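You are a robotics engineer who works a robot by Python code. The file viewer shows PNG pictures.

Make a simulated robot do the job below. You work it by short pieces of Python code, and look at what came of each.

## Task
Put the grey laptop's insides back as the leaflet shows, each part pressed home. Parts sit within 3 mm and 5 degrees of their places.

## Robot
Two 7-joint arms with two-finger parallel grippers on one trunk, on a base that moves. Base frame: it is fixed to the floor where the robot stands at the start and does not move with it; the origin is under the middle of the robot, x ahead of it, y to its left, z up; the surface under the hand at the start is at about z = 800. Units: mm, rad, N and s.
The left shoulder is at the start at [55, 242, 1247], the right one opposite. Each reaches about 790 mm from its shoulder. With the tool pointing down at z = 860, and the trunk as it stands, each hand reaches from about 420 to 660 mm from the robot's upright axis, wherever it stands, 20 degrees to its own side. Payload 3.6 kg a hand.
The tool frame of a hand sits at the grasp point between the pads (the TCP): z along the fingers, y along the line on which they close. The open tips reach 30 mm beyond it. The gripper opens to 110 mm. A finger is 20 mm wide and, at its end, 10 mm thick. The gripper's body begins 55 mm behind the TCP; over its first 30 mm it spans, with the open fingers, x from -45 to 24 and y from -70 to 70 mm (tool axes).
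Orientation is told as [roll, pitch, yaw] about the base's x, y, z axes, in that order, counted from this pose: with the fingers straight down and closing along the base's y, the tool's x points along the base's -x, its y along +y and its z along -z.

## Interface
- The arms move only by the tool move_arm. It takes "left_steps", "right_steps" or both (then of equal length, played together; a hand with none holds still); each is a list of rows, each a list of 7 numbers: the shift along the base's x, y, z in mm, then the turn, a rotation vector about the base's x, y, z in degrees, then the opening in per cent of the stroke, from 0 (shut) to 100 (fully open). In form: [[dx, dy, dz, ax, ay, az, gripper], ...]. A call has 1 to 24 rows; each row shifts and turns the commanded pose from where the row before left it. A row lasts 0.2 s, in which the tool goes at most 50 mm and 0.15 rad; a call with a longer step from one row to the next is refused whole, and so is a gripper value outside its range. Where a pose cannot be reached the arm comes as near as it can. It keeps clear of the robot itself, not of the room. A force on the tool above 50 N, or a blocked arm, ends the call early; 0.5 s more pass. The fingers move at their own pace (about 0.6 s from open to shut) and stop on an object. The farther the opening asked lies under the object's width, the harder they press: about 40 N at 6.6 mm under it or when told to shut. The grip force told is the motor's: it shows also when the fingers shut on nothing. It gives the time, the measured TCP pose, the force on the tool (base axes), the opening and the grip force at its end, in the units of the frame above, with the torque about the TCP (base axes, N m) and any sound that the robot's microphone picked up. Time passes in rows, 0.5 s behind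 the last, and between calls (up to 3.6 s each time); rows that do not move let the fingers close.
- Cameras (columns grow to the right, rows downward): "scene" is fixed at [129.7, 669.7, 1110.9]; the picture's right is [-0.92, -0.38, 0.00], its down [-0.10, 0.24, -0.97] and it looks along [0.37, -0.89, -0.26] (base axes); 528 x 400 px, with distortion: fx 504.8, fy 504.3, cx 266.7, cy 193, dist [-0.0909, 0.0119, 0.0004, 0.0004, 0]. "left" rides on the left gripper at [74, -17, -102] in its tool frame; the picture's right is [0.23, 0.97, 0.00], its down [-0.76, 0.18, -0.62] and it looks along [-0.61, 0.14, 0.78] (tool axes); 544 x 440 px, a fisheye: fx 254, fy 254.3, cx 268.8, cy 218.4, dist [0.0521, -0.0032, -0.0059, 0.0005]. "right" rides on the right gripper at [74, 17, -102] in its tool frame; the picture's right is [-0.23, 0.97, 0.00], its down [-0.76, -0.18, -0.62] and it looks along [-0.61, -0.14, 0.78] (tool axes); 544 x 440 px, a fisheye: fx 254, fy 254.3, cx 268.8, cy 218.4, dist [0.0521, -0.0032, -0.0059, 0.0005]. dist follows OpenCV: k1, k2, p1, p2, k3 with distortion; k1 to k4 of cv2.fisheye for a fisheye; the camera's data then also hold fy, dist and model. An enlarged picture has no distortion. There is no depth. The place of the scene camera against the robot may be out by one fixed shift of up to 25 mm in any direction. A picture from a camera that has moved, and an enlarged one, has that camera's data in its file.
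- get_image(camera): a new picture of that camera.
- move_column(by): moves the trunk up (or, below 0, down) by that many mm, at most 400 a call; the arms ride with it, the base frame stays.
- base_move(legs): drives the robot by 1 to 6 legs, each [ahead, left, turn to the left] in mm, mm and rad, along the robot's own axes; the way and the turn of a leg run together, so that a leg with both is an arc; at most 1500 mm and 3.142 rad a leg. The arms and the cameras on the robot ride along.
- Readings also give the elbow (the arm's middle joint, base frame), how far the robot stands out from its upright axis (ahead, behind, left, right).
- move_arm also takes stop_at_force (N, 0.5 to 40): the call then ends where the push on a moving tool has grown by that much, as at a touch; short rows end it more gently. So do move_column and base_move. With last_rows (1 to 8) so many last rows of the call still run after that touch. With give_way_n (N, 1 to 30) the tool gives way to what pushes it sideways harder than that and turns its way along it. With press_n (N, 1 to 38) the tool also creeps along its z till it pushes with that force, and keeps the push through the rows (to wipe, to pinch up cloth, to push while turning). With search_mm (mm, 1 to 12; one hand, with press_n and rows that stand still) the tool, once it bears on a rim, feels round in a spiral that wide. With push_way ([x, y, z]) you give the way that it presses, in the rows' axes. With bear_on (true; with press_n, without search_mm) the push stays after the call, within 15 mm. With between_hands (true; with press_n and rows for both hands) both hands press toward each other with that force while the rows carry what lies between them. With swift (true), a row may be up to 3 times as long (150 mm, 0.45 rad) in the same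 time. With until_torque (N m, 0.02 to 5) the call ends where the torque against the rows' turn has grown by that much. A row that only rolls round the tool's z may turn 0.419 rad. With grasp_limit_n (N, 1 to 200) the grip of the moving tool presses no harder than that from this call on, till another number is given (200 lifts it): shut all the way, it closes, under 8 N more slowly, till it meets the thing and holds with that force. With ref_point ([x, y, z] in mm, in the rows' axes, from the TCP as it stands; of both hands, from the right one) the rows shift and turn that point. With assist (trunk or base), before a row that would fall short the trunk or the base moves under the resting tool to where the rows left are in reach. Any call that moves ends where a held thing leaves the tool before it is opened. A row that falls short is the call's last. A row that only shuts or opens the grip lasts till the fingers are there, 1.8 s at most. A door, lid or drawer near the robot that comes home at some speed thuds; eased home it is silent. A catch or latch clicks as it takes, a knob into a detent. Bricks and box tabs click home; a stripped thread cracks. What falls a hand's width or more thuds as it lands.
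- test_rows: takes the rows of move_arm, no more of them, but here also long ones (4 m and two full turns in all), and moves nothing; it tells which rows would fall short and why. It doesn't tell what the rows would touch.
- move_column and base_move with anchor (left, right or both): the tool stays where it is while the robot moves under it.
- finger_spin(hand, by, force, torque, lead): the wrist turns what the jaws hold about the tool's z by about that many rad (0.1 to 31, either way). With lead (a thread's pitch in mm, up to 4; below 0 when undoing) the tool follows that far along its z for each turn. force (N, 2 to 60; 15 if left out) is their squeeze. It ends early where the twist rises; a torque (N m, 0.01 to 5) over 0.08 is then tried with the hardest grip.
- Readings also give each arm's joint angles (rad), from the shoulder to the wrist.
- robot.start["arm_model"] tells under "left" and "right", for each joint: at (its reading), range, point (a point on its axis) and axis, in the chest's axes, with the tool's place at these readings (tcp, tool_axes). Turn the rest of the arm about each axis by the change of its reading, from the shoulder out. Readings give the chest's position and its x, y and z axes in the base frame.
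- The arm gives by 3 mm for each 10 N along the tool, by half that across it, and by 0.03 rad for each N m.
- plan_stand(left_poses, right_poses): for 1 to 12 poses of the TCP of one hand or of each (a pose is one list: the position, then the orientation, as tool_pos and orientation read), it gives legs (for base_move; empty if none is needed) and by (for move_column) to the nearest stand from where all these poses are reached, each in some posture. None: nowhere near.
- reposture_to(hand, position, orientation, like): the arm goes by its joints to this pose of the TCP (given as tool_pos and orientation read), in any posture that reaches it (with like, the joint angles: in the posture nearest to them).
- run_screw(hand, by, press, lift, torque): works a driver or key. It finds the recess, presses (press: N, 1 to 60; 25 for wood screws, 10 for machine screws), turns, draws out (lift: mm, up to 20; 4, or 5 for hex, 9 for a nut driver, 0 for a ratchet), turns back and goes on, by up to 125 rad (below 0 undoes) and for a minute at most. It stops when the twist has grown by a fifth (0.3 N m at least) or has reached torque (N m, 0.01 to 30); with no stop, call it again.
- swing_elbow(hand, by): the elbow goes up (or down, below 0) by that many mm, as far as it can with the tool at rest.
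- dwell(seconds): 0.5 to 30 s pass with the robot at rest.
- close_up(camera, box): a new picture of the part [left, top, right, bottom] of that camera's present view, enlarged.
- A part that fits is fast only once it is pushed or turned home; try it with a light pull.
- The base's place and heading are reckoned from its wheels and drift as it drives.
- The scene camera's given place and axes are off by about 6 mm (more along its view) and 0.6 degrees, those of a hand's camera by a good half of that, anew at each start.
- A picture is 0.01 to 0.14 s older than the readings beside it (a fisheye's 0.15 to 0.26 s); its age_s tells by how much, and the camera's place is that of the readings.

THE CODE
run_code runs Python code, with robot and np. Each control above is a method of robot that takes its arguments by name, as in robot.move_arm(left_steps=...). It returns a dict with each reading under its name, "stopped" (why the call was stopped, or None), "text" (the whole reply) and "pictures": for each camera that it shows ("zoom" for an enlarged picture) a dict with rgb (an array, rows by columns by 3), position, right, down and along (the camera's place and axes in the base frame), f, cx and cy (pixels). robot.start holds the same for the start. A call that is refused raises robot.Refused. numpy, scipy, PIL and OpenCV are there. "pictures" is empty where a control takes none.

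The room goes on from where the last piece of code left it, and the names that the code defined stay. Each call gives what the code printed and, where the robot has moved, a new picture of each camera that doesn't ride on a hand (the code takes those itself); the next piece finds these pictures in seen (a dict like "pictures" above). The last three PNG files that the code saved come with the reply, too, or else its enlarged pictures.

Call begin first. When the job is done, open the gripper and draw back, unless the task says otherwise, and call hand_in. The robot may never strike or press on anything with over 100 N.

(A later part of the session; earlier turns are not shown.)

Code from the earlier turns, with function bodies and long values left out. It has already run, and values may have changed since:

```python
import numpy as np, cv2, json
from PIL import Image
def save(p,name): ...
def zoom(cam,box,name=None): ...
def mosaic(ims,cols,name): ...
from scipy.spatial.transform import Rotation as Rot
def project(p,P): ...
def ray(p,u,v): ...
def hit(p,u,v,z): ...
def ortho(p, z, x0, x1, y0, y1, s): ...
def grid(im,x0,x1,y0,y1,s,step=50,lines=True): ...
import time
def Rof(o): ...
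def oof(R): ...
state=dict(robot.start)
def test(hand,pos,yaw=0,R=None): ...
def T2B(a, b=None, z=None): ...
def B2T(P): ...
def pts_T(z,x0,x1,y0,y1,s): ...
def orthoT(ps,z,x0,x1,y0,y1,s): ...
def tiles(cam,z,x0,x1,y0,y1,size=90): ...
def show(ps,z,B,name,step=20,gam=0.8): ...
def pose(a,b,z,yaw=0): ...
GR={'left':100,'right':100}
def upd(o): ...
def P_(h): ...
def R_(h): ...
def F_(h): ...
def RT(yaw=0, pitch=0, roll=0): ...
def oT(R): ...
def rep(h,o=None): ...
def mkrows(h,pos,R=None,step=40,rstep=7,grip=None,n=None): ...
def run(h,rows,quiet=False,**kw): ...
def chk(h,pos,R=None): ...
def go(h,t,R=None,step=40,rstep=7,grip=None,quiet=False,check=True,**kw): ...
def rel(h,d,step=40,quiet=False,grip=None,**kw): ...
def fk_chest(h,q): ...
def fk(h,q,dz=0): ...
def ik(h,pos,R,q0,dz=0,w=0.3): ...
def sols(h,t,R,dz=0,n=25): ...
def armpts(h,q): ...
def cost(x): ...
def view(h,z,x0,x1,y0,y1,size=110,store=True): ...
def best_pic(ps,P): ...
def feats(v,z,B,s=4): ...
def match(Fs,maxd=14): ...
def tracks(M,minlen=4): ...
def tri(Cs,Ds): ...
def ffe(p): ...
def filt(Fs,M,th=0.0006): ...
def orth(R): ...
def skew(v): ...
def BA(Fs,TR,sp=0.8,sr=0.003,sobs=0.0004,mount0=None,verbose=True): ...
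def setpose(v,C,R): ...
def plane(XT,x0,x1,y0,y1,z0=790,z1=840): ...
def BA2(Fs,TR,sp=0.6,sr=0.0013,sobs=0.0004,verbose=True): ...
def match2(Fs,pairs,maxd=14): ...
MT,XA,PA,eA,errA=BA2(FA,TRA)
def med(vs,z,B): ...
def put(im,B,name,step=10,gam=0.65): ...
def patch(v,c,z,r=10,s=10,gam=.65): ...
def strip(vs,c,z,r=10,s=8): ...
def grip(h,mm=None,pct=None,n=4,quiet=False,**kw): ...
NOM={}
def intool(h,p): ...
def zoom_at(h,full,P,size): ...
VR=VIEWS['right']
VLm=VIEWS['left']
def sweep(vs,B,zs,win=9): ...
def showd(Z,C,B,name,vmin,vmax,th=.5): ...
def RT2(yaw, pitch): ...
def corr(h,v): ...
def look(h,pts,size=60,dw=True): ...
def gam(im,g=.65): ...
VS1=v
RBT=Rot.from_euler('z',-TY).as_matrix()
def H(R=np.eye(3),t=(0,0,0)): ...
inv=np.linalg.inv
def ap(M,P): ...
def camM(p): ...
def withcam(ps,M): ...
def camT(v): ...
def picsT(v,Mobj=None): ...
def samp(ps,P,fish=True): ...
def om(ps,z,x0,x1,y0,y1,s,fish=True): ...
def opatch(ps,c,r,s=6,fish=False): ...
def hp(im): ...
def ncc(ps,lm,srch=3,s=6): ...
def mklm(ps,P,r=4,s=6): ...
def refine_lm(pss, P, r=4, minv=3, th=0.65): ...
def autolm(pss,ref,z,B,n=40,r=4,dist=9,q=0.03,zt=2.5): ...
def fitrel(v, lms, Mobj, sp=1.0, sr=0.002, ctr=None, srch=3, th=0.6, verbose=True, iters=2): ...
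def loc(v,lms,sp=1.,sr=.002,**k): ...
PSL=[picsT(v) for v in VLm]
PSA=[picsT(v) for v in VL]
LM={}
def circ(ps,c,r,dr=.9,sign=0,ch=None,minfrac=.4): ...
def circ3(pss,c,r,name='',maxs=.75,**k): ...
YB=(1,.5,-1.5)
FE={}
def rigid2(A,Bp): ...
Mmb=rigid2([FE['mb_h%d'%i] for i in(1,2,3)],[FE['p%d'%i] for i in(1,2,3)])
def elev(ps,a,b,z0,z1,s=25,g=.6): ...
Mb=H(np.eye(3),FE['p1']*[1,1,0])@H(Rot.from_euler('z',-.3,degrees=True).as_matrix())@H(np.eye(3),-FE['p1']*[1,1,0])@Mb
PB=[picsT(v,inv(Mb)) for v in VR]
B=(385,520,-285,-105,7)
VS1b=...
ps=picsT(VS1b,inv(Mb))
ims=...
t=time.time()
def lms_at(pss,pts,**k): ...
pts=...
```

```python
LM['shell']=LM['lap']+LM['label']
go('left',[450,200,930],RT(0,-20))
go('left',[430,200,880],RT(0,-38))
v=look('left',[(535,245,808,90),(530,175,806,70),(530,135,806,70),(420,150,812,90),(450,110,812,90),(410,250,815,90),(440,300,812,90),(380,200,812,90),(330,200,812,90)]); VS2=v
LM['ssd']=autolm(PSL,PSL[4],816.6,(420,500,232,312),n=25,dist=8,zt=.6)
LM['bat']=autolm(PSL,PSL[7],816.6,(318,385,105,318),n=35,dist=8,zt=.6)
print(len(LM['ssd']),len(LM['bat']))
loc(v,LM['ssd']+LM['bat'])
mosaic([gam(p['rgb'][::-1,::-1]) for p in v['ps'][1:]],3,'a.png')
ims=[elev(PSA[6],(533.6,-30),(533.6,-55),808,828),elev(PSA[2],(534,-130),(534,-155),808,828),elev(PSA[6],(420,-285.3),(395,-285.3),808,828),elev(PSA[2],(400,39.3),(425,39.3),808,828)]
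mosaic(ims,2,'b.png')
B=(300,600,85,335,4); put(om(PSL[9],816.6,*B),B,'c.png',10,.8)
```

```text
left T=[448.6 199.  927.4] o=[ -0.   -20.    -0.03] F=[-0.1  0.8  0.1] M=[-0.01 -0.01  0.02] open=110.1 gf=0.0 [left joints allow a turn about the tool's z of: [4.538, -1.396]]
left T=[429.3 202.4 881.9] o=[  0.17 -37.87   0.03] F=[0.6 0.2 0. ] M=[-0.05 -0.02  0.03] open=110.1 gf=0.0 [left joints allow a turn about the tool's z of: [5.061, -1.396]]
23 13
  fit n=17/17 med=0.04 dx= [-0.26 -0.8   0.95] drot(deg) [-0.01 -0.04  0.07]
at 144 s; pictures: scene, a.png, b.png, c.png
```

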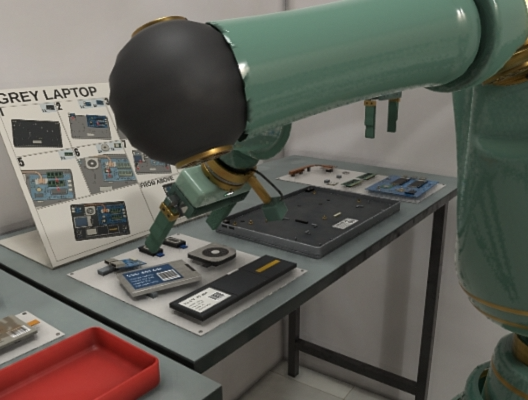

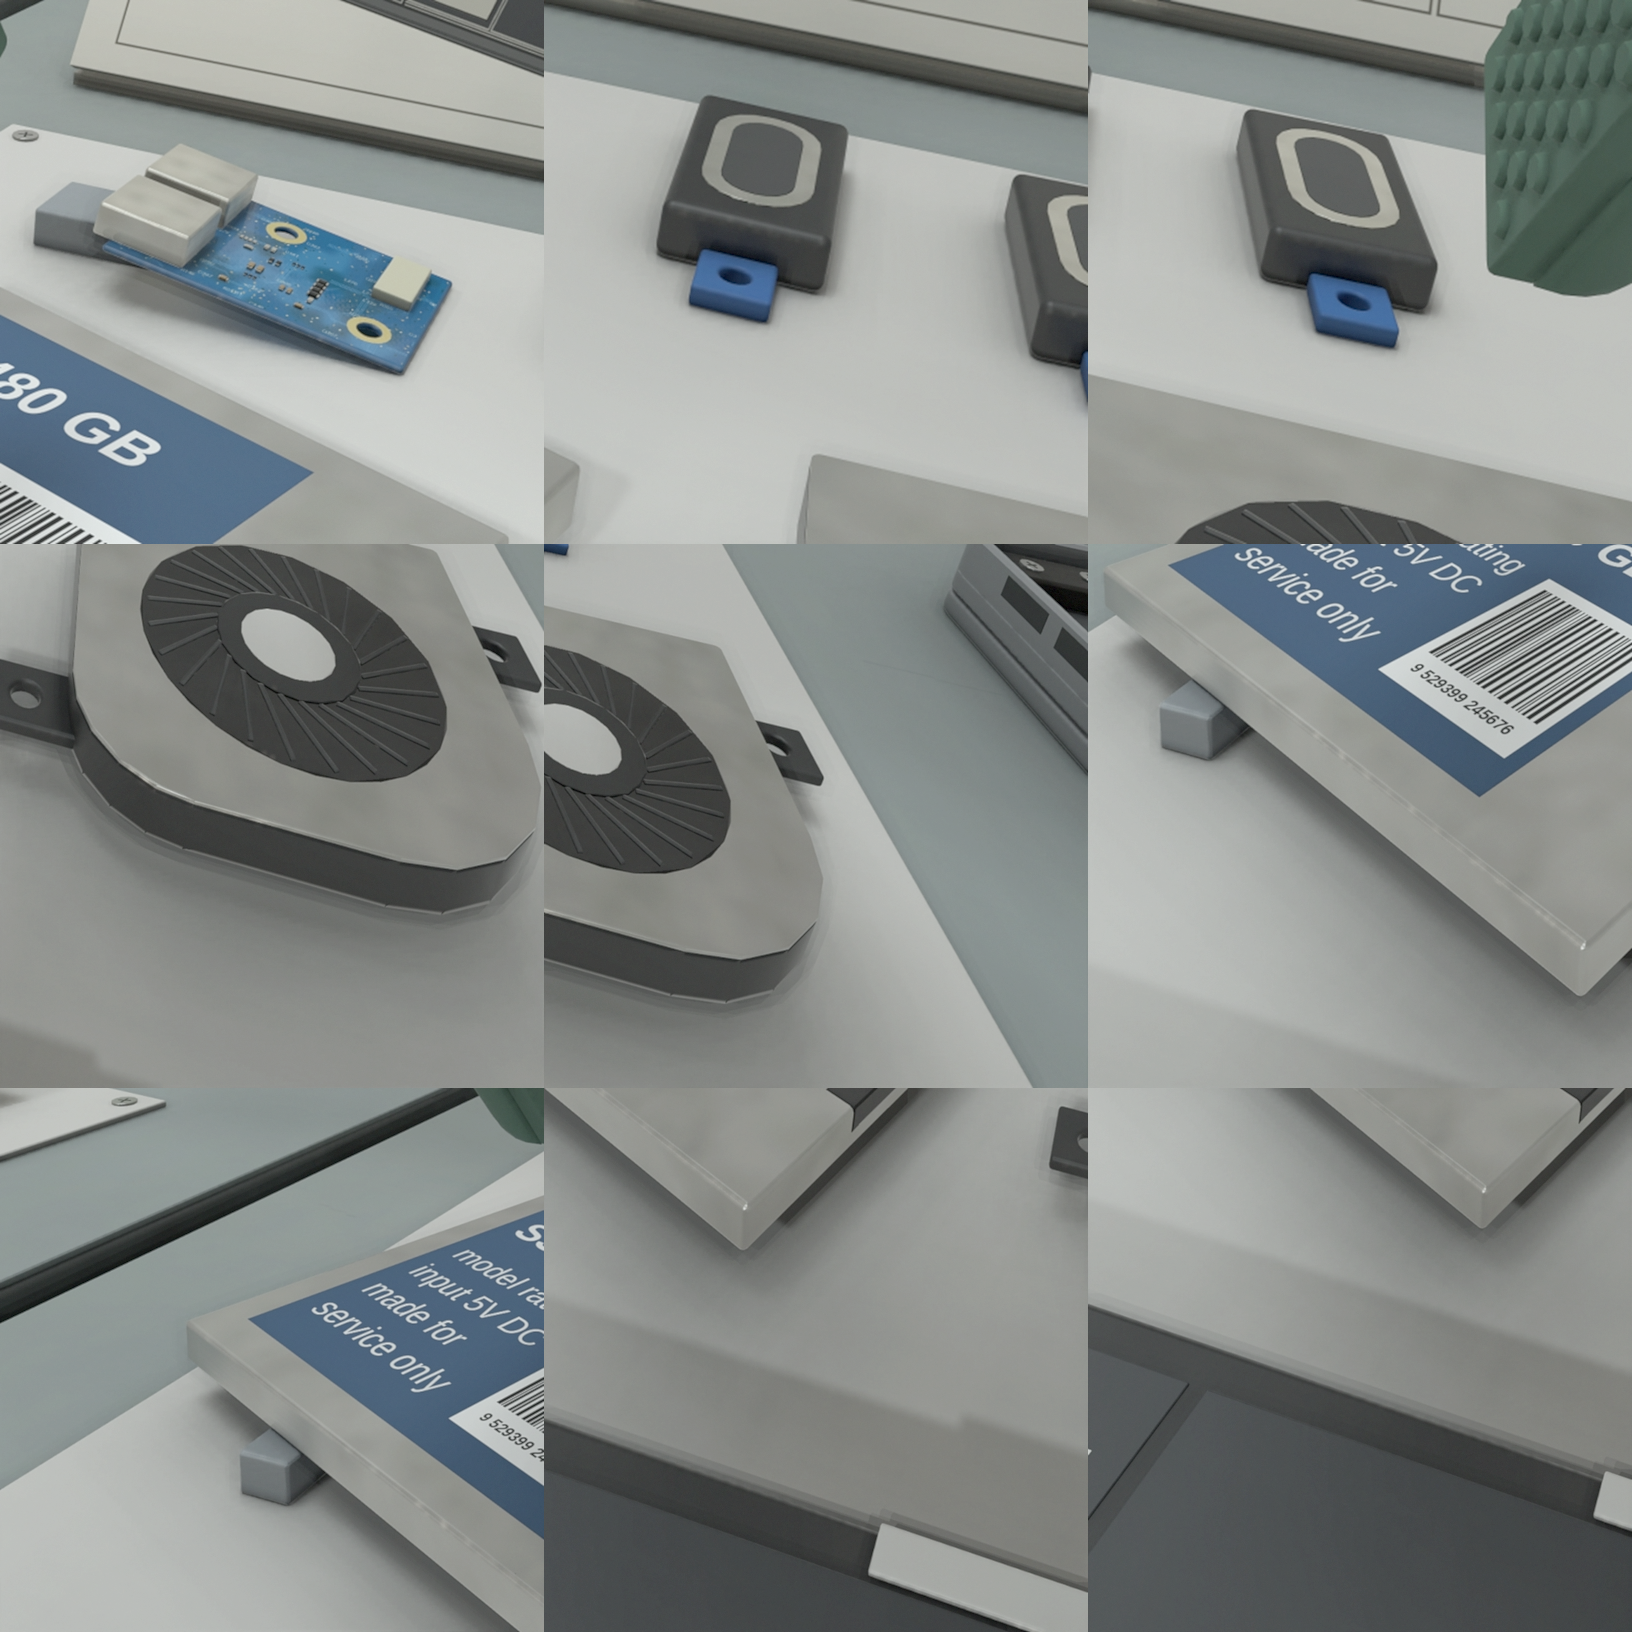

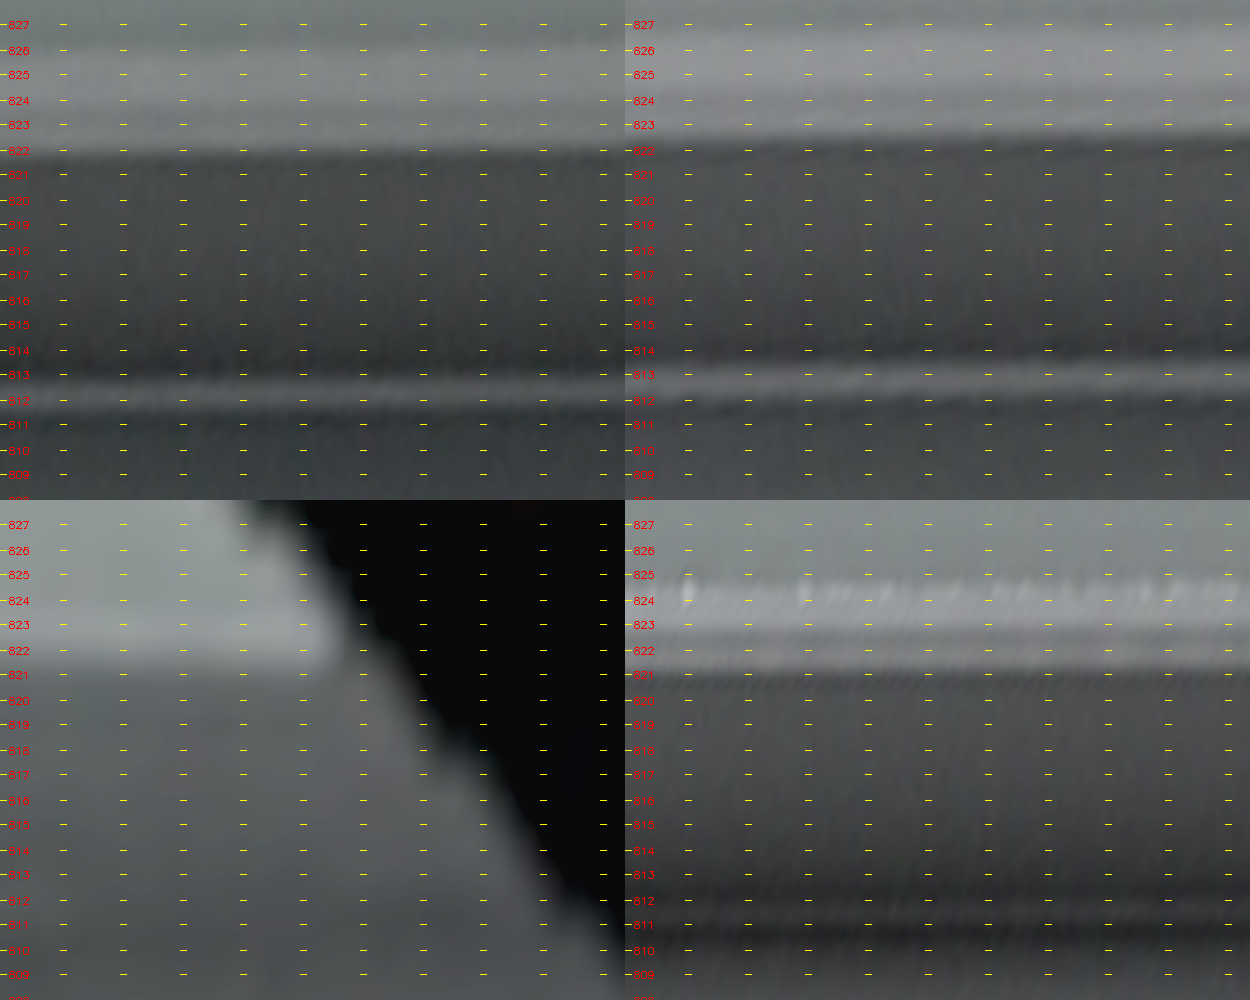

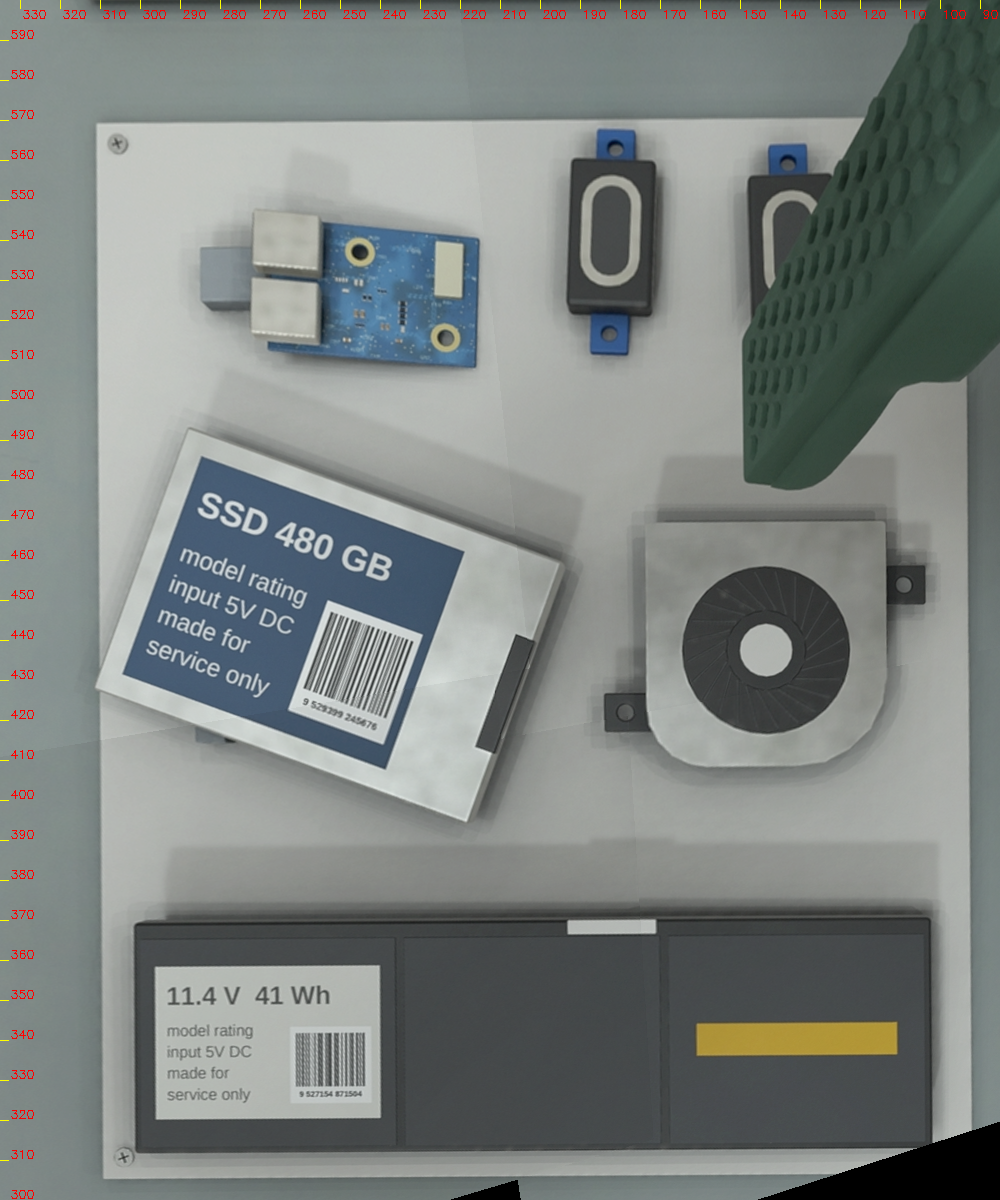

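```python
go('left',[470,220,930],RT(0))
XT=B2T(XA); co=plane(XT,515,548,215,252)
nrm=np.array([-co[0],-co[1],1]); nrm/=np.linalg.norm(nrm)
def frame(n,yaw,o):
    x=np.array([np.cos(yaw),np.sin(yaw),0]); x-=n*(x@n); x/=np.linalg.norm(x); return H(np.array([x,np.cross(n,x),n]).T,o)
Mpb=frame(nrm,np.radians(-3),[531.5,233.5,co[2]])
for it in range(2):
    PP=[picsT(v,Mpb) for v in VLm]
    lm=autolm(PP,PP[1],0,(-18,18,-20,20),n=25,r=3,dist=4,zt=1.2,q=.01); A=np.array([l['P'] for l in lm]); print(np.round(A[:,2],2))
    h1=circ3(PP,(10,13,0),3.6,'h1',sign=-1,ch=YB,dr=1.5); h2=circ3(PP,(-10,-10,0),3.6,'h2',sign=-1,ch=YB,dr=1.5)
    break
B=(-25,25,-28,52,12); ims=[om(PP[i],0,*B) for i in (1,2)]; put(np.hstack(ims),B,'a.png',5,.8)
```

```text
left T=[468.6 220.7 931.1] o=[-0.11 -0.11 -0.2 ] F=[-0.6 -0.7 -0.8] M=[0.02 0.01 0.  ] open=110.1 gf=0.1 [left joints allow a turn about the tool's z of: [4.887, -1.745]]
162 slope deg [ 0.03 10.09] z 806.76 mad 0.18
[-0.05 -0.22  0.1   0.26  0.31 -0.16 -0.07 -0.05  0.09  0.12 -0.14  0.11  0.46  0.26 -0.06 -0.09  0.06 -0.1  -0.04 -0.13 -0.14]
h1 [ 8.27 14.41 -0.44] dia 7.67 n=6 e=0.04
h2 [-11.29  -8.1   -0.08] dia 7.72 n=9 e=0.03
at 145 s; pictures: scene, a.png
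```

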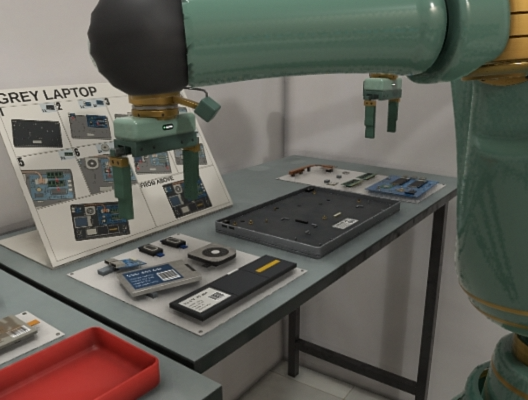

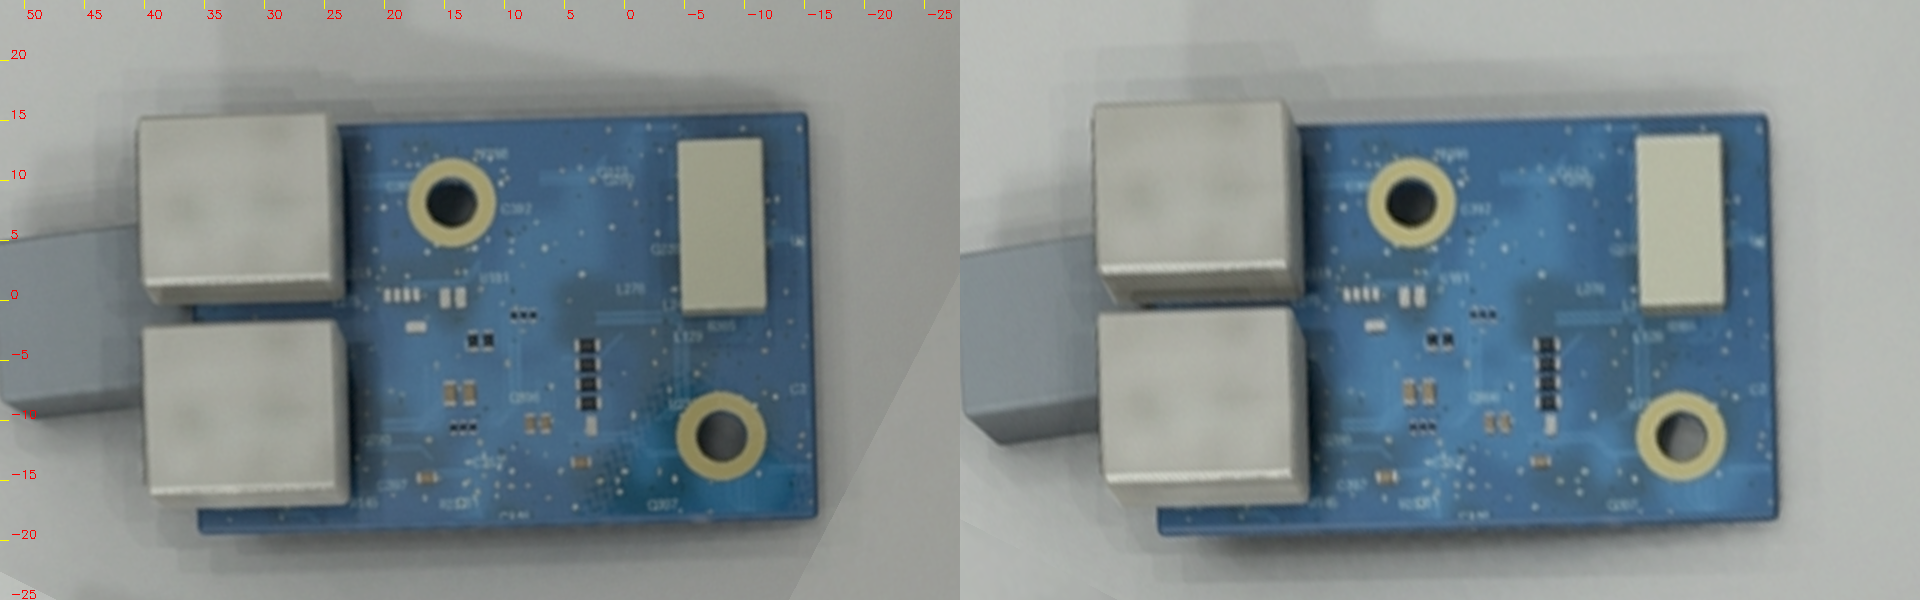

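```python
CIT={h:H(NOM[h][3],NOM[h][2]) for h in NOM}
CIT['right'][1,3]+=1.2; CIT['left'][1,3]-=0.3
def toolM(v): return camT(v)@inv(CIT[v['h']])
def visible(h,Mt,P,op):
    q=ap(inv(Mt),P); c=CIT[h][:3,3]; ok=np.ones(len(q),bool)
    for z in np.linspace(-55,29,22):
        s=(z-c[2])/(q[:,2]-c[2]); w=c+(q-c)*s[:,None]; inr=(s>0)&(s<1)
        if z==-55: ok&=~(inr&(w[:,0]<26)&(abs(w[:,1])<75))
        ok&=~(inr&(abs(w[:,0])<13)&(abs(w[:,1])>op/2-2.5)&(abs(w[:,1])<op/2+(12 if z>10 else 19)))
    return ok
def shoot(h,P,size=100,nmax=6,extra=(),dw=True):
    if dw: upd(robot.dwell(seconds=0.5))
    full=robot.get_image(camera=h)['pictures'][h]
    v=dict(h=h,ps=[full],p=P_(h),R=R_(h),open=state[h+'_opening']); corr(h,v); fc=picsT(v)[0]
    P=np.array(P,float).reshape(-1,3); uv=project(fc,P); Hh,W=full['rgb'].shape[:2]
    ok=visible(h,toolM(v),P,v['open'])&(uv[:,0]>12)&(uv[:,0]<W-12)&(uv[:,1]>12)&(uv[:,1]<Hh-12)&(np.hypot(uv[:,0]-269,uv[:,1]-218)<270)
    uv=uv[ok]; w=1/np.linalg.norm(P[ok]-fc['position'],axis=1)**2
    for t in extra:
        v['ps'].append(zoom_at(h,fc,np.array(t[:3],float),t[3] if len(t)>3 else size))
    for k in range(nmax):
        if not len(uv): break
        g=np.array([(a,b) for a in np.arange(size/2,W-size/2+1,8) for b in np.arange(size/2,Hh-size/2+1,8)])
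        d=np.abs(g[:,None]-uv[None]).max(2); ins=d<size/2-10; sc=(ins*w*(1+.2*(1-d/size))).sum(1); b=sc.argmax()
        if sc[b]==0: break
        v['ps'].append(zoom(h,[g[b,0]-size/2,g[b,1]-size/2,g[b,0]+size/2,g[b,1]+size/2])); uv=uv[~ins[b]]; w=w[~ins[b]]
    return corr(h,v)
def vis_lms(v,lms,M=np.eye(4)):
    ok=visible(v['h'],toolM(v),ap(M,[l['P'] for l in lms]),v['open']); return [l for l,o in zip(lms,ok) if o]
def prt(M,name='tool',tool=True):
    o=np.degrees(oof(M[:3,:3]) if tool else Rot.from_matrix(M[:3,:3]).as_euler('xyz')); print(' ',name,np.round(M[:3,3],2),np.round(o,2))
def where(h,lms,more=(),**k):
    v=shoot(h,[l['P'] for l in lms]+list(more),**k); loc(v,vis_lms(v,lms)); prt(toolM(v)); return v
def RTT(yaw=0,pitch=0,roll=0): return Rof(np.radians([roll,pitch,yaw]))
def curM(h): return H(RBT@R_(h),B2T(P_(h)))
def moveM(h,Mfrom,Mto,step=30,rstep=7,grip=None,n=None,pad=0,quiet=False,check=True,**kw):
    d=RBT.T@(Mto[:3,3]-Mfrom[:3,3]); rv=RBT.T@np.degrees(Rot.from_matrix(Mto[:3,:3]@Mfrom[:3,:3].T).as_rotvec())
    if n is None: n=int(max(1,np.ceil(np.linalg.norm(d)/step),np.ceil(np.linalg.norm(rv)/rstep)))
    g=GR[h] if grip is None else grip
    rows=[list(map(float,list(d/n)+list(rv/n)+[g])) for _ in range(n)]+[[0,0,0,0,0,0,g]]*pad
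    if check and (np.linalg.norm(d)>15 or np.linalg.norm(rv)>5):
        c=robot.test_rows(**{h+'_steps':[list(map(float,list(d/8)+list(rv/8)+[g]))]*8})['text']
        if 'every row' not in c: raise Exception(c)
    return run(h,rows,quiet,**kw)
def goM(h,M,**k): return moveM(h,curM(h),M,**k)
def meanF(h,s=0.6):
    o=upd(robot.dwell(seconds=s)); return B2T(np.array(o.get(h+'_mean force',o[h+'_wrist_force'])))
go('left',[450,100,930],RT(-45),quiet=True); go('left',[420,-20,900],RT(-90),grip=0,quiet=True)
go('left',[420,-20,852],RT(-90))
v=where('left',LM['shell']); print(meanF('left'))
```

```text
left T=[420.8 -18.1 851.7] o=[  0.17  -0.17 -89.92] F=[-0.  -0.2  0.2] M=[0.01 0.   0.01] open=0.3 gf=31.3 [left joints allow a turn about the tool's z of: [3.665, -2.618]]
  fit n=13/14 med=0.08 dx= [-0.23  0.32  1.69] drot(deg) [0.09 0.02 0.04]
  tool [420.42 -18.8  852.57] [  0.34  -0.17 -89.9 ]
[-0.01125498 -0.07532148  0.2       ]
at 151 s; pictures: scene, 606_zoom.png, 607_zoom.png, 608_zoom.png
```

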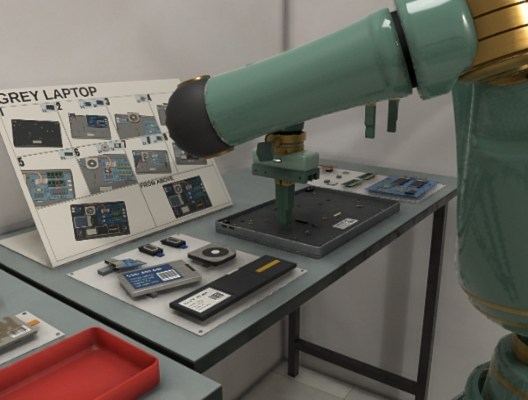

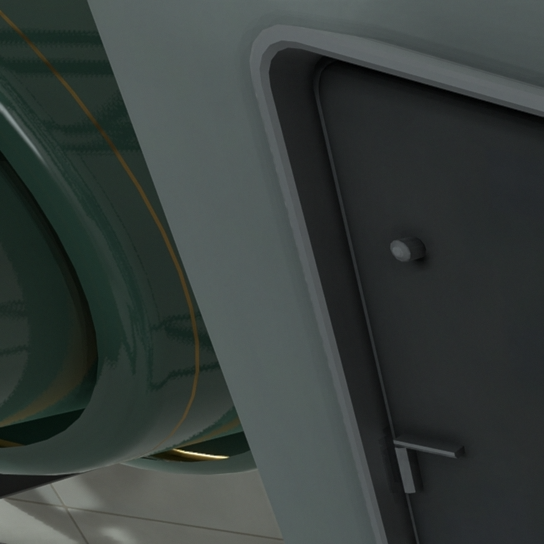

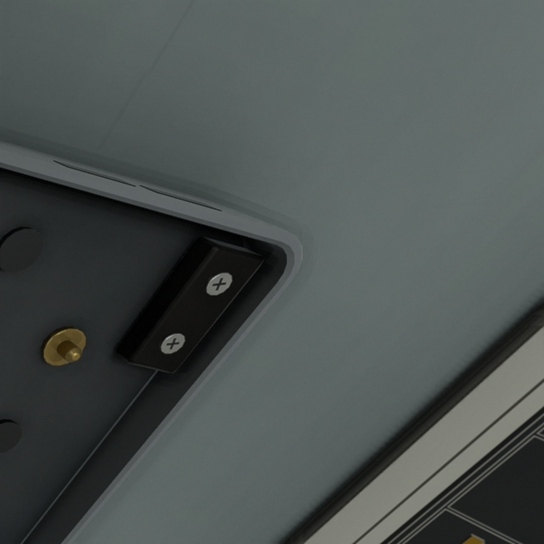

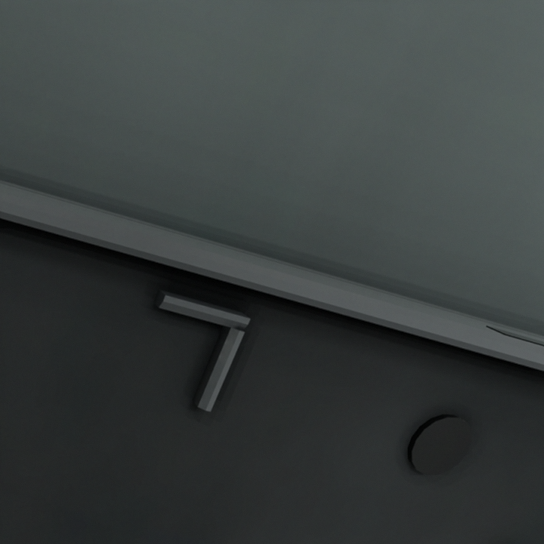

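```python
def dmove(h,d,n=1,pad=0,quiet=True,grip=None,**kw):
    return moveM(h,np.eye(4),H(np.eye(3),d),n=n,pad=pad,quiet=quiet,grip=grip,**kw)
def blank(name='z.png'): Image.fromarray(np.zeros((8,8,3),np.uint8)).save(name)
dmove('left',[0,0,-9],n=3)
for i in range(7):
    f=meanF('left',1.0); v=where('left',LM['shell'],nmax=4,dw=False); print(i,np.round(f,2))
    if f[2]>4: break
    dmove('left',[0,0,-0.8])
dmove('left',[0,0,15],n=2); blank()
```

```text
fit n=11/11 med=0.06 dx= [-0.55  0.81  0.14] drot(deg) [0.02 0.03 0.03]
  tool [420.11 -19.   843.25] [  0.34  -0.2  -89.9 ]
0 [ 0.28 -0.05 -0.16]
  fit n=11/11 med=0.05 dx= [ 0.14 -0.18  0.21] drot(deg) [-0.02  0.11  0.08]
  tool [420.31 -19.83 842.28] [  0.3   -0.2  -89.93]
1 [-0.11  0.27  0.26]
  fit n=11/11 med=0.06 dx= [-0.62  1.17  0.17] drot(deg) [0.01 0.11 0.02]
  tool [421.09 -19.92 841.52] [  0.32  -0.19 -89.92]
2 [-0.16 -0.    0.12]
  fit n=11/11 med=0.06 dx= [-0.62  1.12  0.16] drot(deg) [0.01 0.1  0.02]
  tool [421.54 -20.06 841.03] [  0.31  -0.19 -89.92]
3 [-0.03  0.12 -0.04]
  fit n=11/11 med=0.06 dx= [-0.04  0.41 -0.02] drot(deg) [0.02 0.1  0.05]
  tool [420.36 -19.95 840.68] [  0.26  -0.11 -89.91]
4 [-0.09  0.62  3.01]
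  fit n=11/11 med=0.07 dx= [-0.13  0.44  0.  ] drot(deg) [0.03 0.09 0.06]
  tool [420.28 -19.89 840.66] [  0.16  -0.06 -89.92]
5 [-0.87  0.93  4.52]
at 160 s; pictures: scene, z.png
```

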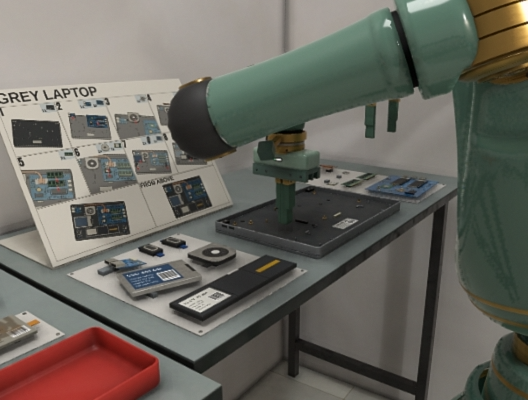

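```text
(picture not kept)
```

```python
TIP={'left':29.15,'right':29.15}
def qw(h,lms,**k):
    v=shoot(h,[l['P'] for l in lms],**k); loc(v,vis_lms(v,lms),verbose=False); return v
prev=None
for d in ([0,0,0],None,[0,0,0],[.5,0,0],[.5,0,0],[.5,0,0],[-.5,0,0],[-.5,0,0],[0,.5,0],[0,.5,0],[0,-.5,0],[0,-.5,0],[0,0,-2],[0,0,-2],[0,0,-2],[0,0,0],None):
    if d is None: upd(robot.dwell(seconds=3))
    else: dmove('left',d)
    v=qw('left',LM['shell'],nmax=3); p=toolM(v)[:3,3]
    print(d,np.round(p,2),None if prev is None else np.round(p-prev,2),np.round(B2T(v['p'])-p,1),state['left_joint angles'],state['chest position']); prev=p
blank()
```

```text
[0, 0, 0] [420.5  -20.43 854.09] None [-0.1 -0.7 -0.2] [1.381, 0.394, -1.452, 1.798, 1.873, -1.974, 0.45] [15.4, -84.9, 1150.4]
None [420.45 -20.48 854.03] [-0.05 -0.05 -0.06] [-0.  -0.7 -0.2] [1.381, 0.394, -1.452, 1.798, 1.873, -1.974, 0.45] [15.4, -84.9, 1150.4]
[0, 0, 0] [420.44 -20.49 854.03] [-0.01 -0.01  0.  ] [-0.  -0.7 -0.2] [1.381, 0.394, -1.452, 1.798, 1.873, -1.974, 0.45] [15.4, -84.9, 1150.4]
[0.5, 0, 0] [420.95 -20.62 854.58] [ 0.5  -0.13  0.55] [-0.1 -0.7 -0.3] [1.382, 0.393, -1.452, 1.796, 1.874, -1.976, 0.45] [15.4, -84.9, 1150.4]
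[0.5, 0, 0] [421.38 -20.79 854.07] [ 0.43 -0.18 -0.52] [-0.7  1.1  0.5] [1.381, 0.393, -1.45, 1.792, 1.873, -1.974, 0.447] [15.4, -84.9, 1150.4]
[0.5, 0, 0] [422.66 -20.27 853.55] [ 1.29  0.53 -0.51] [-0.8  1.8  0.8] [1.381, 0.393, -1.45, 1.789, 1.871, -1.974, 0.442] [15.4, -84.9, 1150.4]
[-0.5, 0, 0] [421.7  -20.16 854.08] [-0.96  0.11  0.53] [ 0.2  1.  -0.2] [1.381, 0.394, -1.45, 1.792, 1.873, -1.974, 0.445] [15.4, -84.9, 1150.4]
[-0.5, 0, 0] [421.68 -20.21 854.05] [-0.02 -0.05 -0.02] [ 0.1  1.  -0.2] [1.381, 0.394, -1.45, 1.792, 1.873, -1.974, 0.445] [15.4, -84.9, 1150.4]
[0, 0.5, 0] [420.67 -20.11 853.5 ] [-1.01  0.1  -0.55] [ 0.1 -0.7  0.5] [1.381, 0.394, -1.452, 1.796, 1.871, -1.974, 0.449] [15.4, -84.9, 1150.4]
[0, 0.5, 0] [421.02 -19.52 853.51] [0.35 0.58 0.01] [ 0.6  0.4 -0.2] [1.381, 0.396, -1.452, 1.796, 1.871, -1.972, 0.447] [15.4, -84.9, 1150.4]
[0, -0.5, 0] [421.03 -19.54 853.54] [ 0.01 -0.01  0.03] [ 0.6  0.4 -0.2] [1.381, 0.396, -1.452, 1.796, 1.871, -1.972, 0.447] [15.4, -84.9, 1150.4]
[0, -0.5, 0] [420.76 -20.24 854.1 ] [-0.26 -0.71  0.56] [0.6 0.2 1. ] [1.382, 0.394, -1.452, 1.798, 1.873, -1.974, 0.449] [15.4, -84.9, 1150.4]
[0, 0, -2] [421.08 -20.45 852.51] [ 0.31 -0.21 -1.59] [-0.3  1.7 -0.1] [1.377, 0.394, -1.452, 1.794, 1.868, -1.97, 0.443] [15.4, -84.9, 1150.4]
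[0, 0, -2] [421.26 -20.39 849.53] [ 0.18  0.06 -2.98] [0.6 0.7 0.5] [1.372, 0.393, -1.452, 1.789, 1.859, -1.967, 0.44] [15.4, -84.9, 1150.4]
[0, 0, -2] [421.09 -19.67 848.01] [-0.16  0.72 -1.52] [0.3 1.2 1. ] [1.368, 0.394, -1.454, 1.789, 1.855, -1.965, 0.436] [15.4, -84.9, 1150.4]
[0, 0, 0] [421.09 -19.68 848.01] [-0.01 -0.01  0.01] [0.3 1.2 1. ] [1.368, 0.394, -1.454, 1.789, 1.855, -1.965, 0.436] [15.4, -84.9, 1150.4]
None [421.1  -19.68 848.01] [ 0.01  0.01 -0.01] [0.3 1.2 1. ] [1.368, 0.394, -1.454, 1.789, 1.855, -1.965, 0.436] [15.4, -84.9, 1150.4]
at 181 s; pictures: scene, z.png
```

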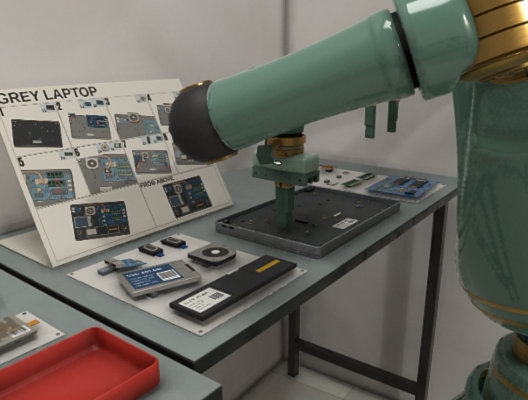

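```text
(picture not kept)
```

```python
Rz=lambda d:Rot.from_euler('z',d,degrees=True).as_matrix()
Rx=lambda d:Rot.from_euler('x',d,degrees=True).as_matrix()
Ry=lambda d:Rot.from_euler('y',d,degrees=True).as_matrix()
Tz=lambda z:H(np.eye(3),(0,0,z))
Tr=lambda x,y,z:H(np.eye(3),(x,y,z))
Mpb=Mpb@H(Rz(1.5),(-1.75,2,-0.2))
PP=[picsT(v,Mpb) for v in VLm]
LM['pb']=autolm(PP,PP[1],0,(-17,17,-18,20),n=30,r=3,dist=4,zt=1.2,q=.01); A=np.array([l['P'] for l in LM['pb']])
print(len(A),np.round(np.linalg.lstsq(np.c_[A[:,:2],np.ones(len(A))],A[:,2],rcond=None)[0],3))
FE['pb_h1']=circ3(PP,(10.3,12.2,0),3.8,'h1',sign=-1,ch=YB); FE['pb_h2']=circ3(PP,(-9.8,-9.9,0),3.8,'h2',sign=-1,ch=YB)
Mpb_t=rigid2([FE['pb_h1'],FE['pb_h2']],[FE['q1'],FE['q2']]); Mpb_t[2,3]=813.9; prt(Mpb_t,'target',False); prt(Mpb,'now',False)
def servo(h,meas,tol=.3,tolz=.4,tola=.25,n=8,zonly=False):
    # meas() -> (current tool pose, wanted tool pose, view)
    for i in range(n+1):
        Mc,Mw,v=meas(); d=Mw[:3,3]-Mc[:3,3]; a=np.degrees(Rot.from_matrix(Mw[:3,:3]@Mc[:3,:3].T).as_rotvec())
        print('  err',np.round(d,2),np.round(a,2))
        if (np.hypot(d[0],d[1])<tol and abs(d[2])<tolz and np.abs(a).max()<tola) or i==n: return v
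        g=1 if (i==0 or np.linalg.norm(d)>1.5) else .7
        o=moveM(h,Mc,H(Rot.from_rotvec(np.radians(a*g)).as_matrix()@Mc[:3,:3],Mc[:3,3]+d*g),step=8,rstep=3,quiet=True)
        if o['stopped']: raise Exception(o['stopped'])
def m_obj(h,lms,Mobj,G,**k):
    def f():
        v=shoot(h,ap(Mobj,[l['P'] for l in lms]),**k); M=fitrel(v,vis_lms(v,lms,Mobj),Mobj,verbose=False)
        v['M']=Mobj@inv(M)@camT(v); return toolM(v),Mobj@G,v
    return f
def Gof(h,x,y,ztip,yaw,R=np.eye(3)):
    return H(R,(x,y,ztip))@H(RTT(yaw),(0,0,TIP[h]))
Gpb=Gof('left',0,0,-2.0,-90); prt(Mpb@Gpb)
go('left',[440,20,900],RT(-90),grip=44/1.1,quiet=True)
goM('left',Tz(60)@Mpb@Gpb)
goM('left',Mpb@Tz(20)@Gpb)
v=servo('left',m_obj('left',LM['pb'],Mpb,Tz(12)@Gpb,nmax=2,size=80),tol=.6,tolz=.8)
save(v['ps'][0],'a.png'); save(v['ps'][1],'b.png')
```

```text
26 [0.003 0.007 0.219]
h1 [10.33 12.14 -0.21] dia 7.67 n=6 e=0.04
h2 [-9.79 -9.84  0.1 ] dia 7.74 n=9 e=0.02
yaw 0.53 res [[-0.01, -0.01], [0.01, 0.01]]
  target [500.2    0.39 813.9 ] [0.   0.   0.53]
  now [529.86 235.59 806.92] [ 9.98  0.22 -1.44]
  tool [529.84 230.88 833.66] [ -0.23   9.98 -91.48]
left T=[530.9 232.5 895.4] o=[ -0.63  10.08 -91.3 ] F=[ 0.2 -0.5  0.1] M=[ 0.04 -0.03  0.01] open=43.7 gf=0.1 [left joints allow a turn about the tool's z of: [3.142, -3.316]]
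left T=[530.3 225.5 853. ] o=[ -0.06   9.97 -91.7 ] F=[-0.4  0.6  0. ] M=[ 0.01 -0.02 -0.02] open=43.7 gf=0.1 [left joints allow a turn about the tool's z of: [2.793, -3.316]]
  err [-0.15  1.67 -7.28] [0.12 0.38 0.22]
  err [ 0.33 -0.62  0.  ] [0.1  0.22 0.21]
  err [-0.18  0.17  0.03] [ 0.04 -0.35 -0.18]
  err [-0.13  0.2   0.06] [ 0.04 -0.35 -0.17]
  err [0.54 0.15 0.12] [-0.28  0.03 -0.14]
  err [ 0.2   0.29 -0.34] [0.11 0.37 0.36]
  err [-0.34  0.19  0.21] [-0.33  0.03 -0.16]
  err [ 0.44  0.04 -0.21] [ 0.42 -0.07 -0.14]
  err [-0.77 -0.04 -0.3 ] [-0.01 -0.13  0.22]
at 194 s; pictures: scene, a.png, b.png
```

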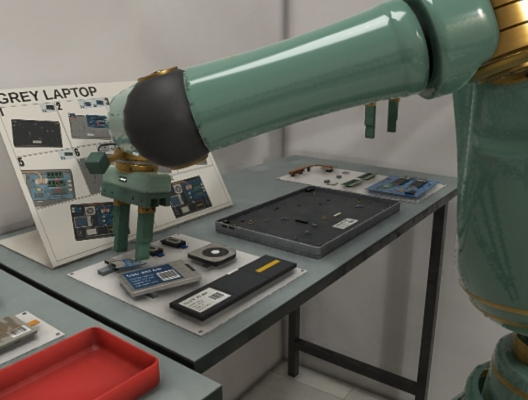

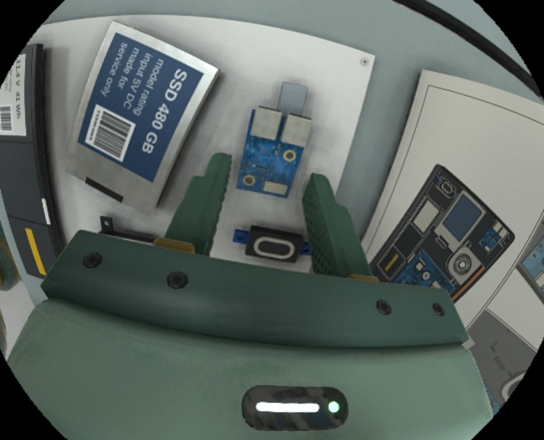

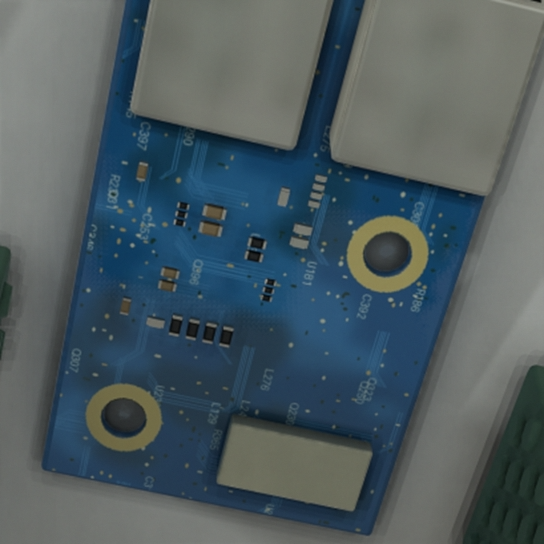

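```python
def servo(h,meas,tol=.35,tolz=.4,tola=.45,n=8,force=None):
    for i in range(n+1):
        Mc,Mw,v=meas(); d=Mw[:3,3]-Mc[:3,3]; a=np.degrees(Rot.from_matrix(Mw[:3,:3]@Mc[:3,:3].T).as_rotvec())
        print('  err',np.round(d,2),np.round(a,2),'F',np.round(B2T(np.array(state.get(h+'_mean force',[0,0,0]))),1))
        if (np.hypot(d[0],d[1])<tol and abs(d[2])<tolz and np.abs(a).max()<tola) or i==n: return v
        g=1 if (i==0 or np.linalg.norm(d)>1.5) else .7
        ga=1 if np.abs(a).max()>.8 else .5
        kw={} if force is None else dict(stop_at_force=force)
        o=moveM(h,Mc,H(Rot.from_rotvec(np.radians(a*ga)).as_matrix()@Mc[:3,:3],Mc[:3,3]+d*g),step=8 if force is None else 2,rstep=3,quiet=True,**kw)
        if o['stopped']: return None
v=servo('left',m_obj('left',LM['pb'],Mpb,Tz(2)@Gpb,nmax=2,size=80),tol=.6,tolz=.6,force=4)
v=servo('left',m_obj('left',LM['pb'],Mpb,Tz(0.1)@Gpb,nmax=2,size=80),tol=.5,tolz=.25,force=4)
save(v['ps'][0],'a.png'); save(v['ps'][1],'b.png')
```

```text
err [ -0.72   1.59 -10.09] [-0.02 -0.14  0.22] F [ 0.2 -0.1 -0.2]
  err [-0.32 -1.38 -0.04] [-0.05 -0.16  0.25] F [-0.  -0.2 -0.5]
  err [ 0.37 -0.14  0.13] [-0.19 -0.09  0.22] F [ 0.1 -0.5 -0.1]
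  err [ 0.35  0.2  -1.75] [-0.18 -0.09  0.22] F [ 0.2  0.2 -0.4]
  err [-0.21  0.18 -0.29] [-0.05 -0.16 -0.25] F [0.2 0.  0.3]
  err [0.25 0.84 0.23] [ 0.31  0.14 -0.19] F [0.2 0.1 0. ]
  err [-0.5  -0.66 -0.09] [ 0.31  0.03 -0.21] F [-0.1  0.   0. ]
  err [-0.32  0.33 -0.15] [-0.2   0.12  0.06] F [-0.1  0.2 -0.1]
at 202 s; pictures: scene, a.png, b.png
```

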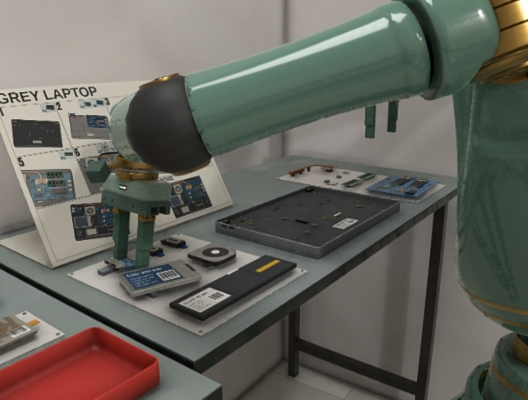

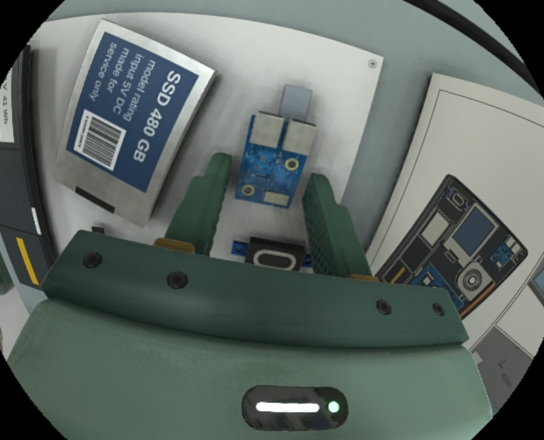

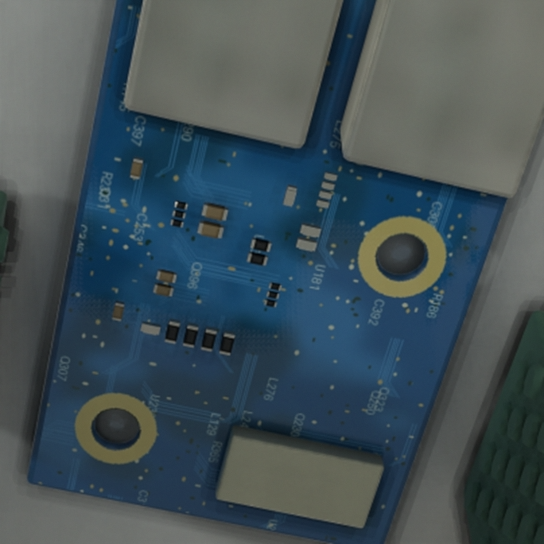

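```python
HOLD={}
def inhand(h,lms,OIT,size=80,nmax=2,v=None,sp=1.5,sr=.03,ctr=(0,0,0),srch=3,verbose=True):
    # OIT: object pose in tool frame (guess). returns the fitted one
    if v is None:
        v=shoot(h,ap(curM(h)@OIT,[l['P'] for l in lms]),size=size,nmax=nmax)
    w=dict(v); w['M']=CIT[h]
    M=fitrel(w,vis_lms(w,lms,OIT),OIT,sp,sr,ctr=ctr,srch=srch,verbose=verbose)
    if M is not None and verbose: prt(M,'in tool',False)
    return M,v
O0=inv(inv(Mpb)@toolM(v)); prt(O0,'before',False)
grip('left',pct=0,n=8,grasp_limit_n=15)
O1,v=inhand('left',LM['pb'],O0)
dmove('left',[0,-1,10],n=4,quiet=False)
O2,v=inhand('left',LM['pb'],O1); print(meanF('left'))
save(v['ps'][0],'a.png'); save(v['ps'][1],'b.png'); blank()
```

```text
before [ 0.19 -0.39 27.45] [179.8   -0.13  89.96]
left T=[530.3 230.4 834.4] o=[ -0.11  10.49 -91.53] F=[-0.4 -1.2  0.4] M=[-0.02 -0.01 -0.02] open=33.9 gf=11.7 [left_mean force: [-0.03, -0.16, 0.14]] [right_mean force: [-0.1, 0.03, 0.06]] [left joints allow a turn about the tool's z of: [2.618, -3.316]]
  fit n=19/21 med=0.05 dx= [-0.11  0.03  0.17] drot(deg) [0.17 0.02 0.11]
  in tool [ 0.22 -0.5  27.28] [179.97  -0.15  89.85]
left T=[530.  229.6 845. ] o=[ -0.11  10.49 -91.64] F=[ 0.2  0.9 -0.9] M=[-0.01  0.01 -0.02] open=33.9 gf=11.9 [left joints allow a turn about the tool's z of: [2.793, -3.316]]
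  fit n=19/22 med=0.05 dx= [0.   0.   0.04] drot(deg) [-0.16  0.03  0.04]
  in tool [ 0.22 -0.5  27.24] [179.81  -0.18  89.81]
[-0.01283728 -0.14810538 -0.2       ]
at 208 s; pictures: scene, a.png, b.png, z.png
```

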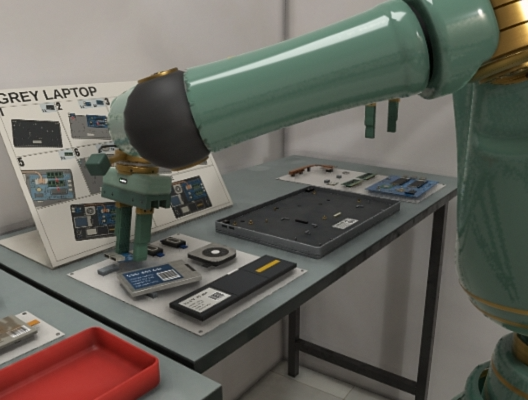

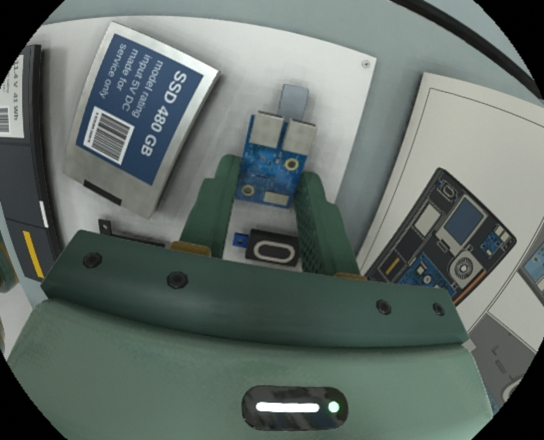

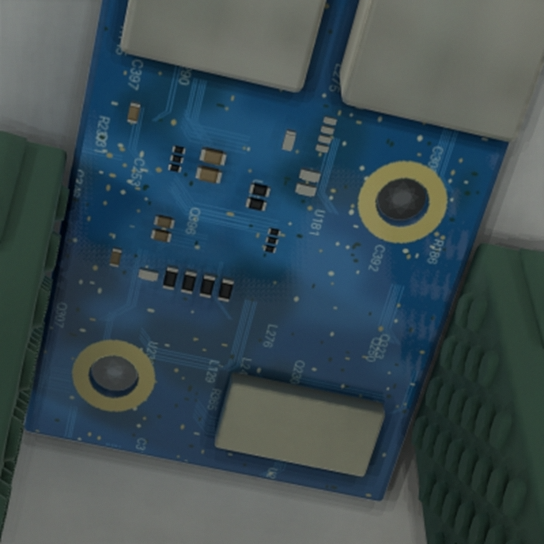

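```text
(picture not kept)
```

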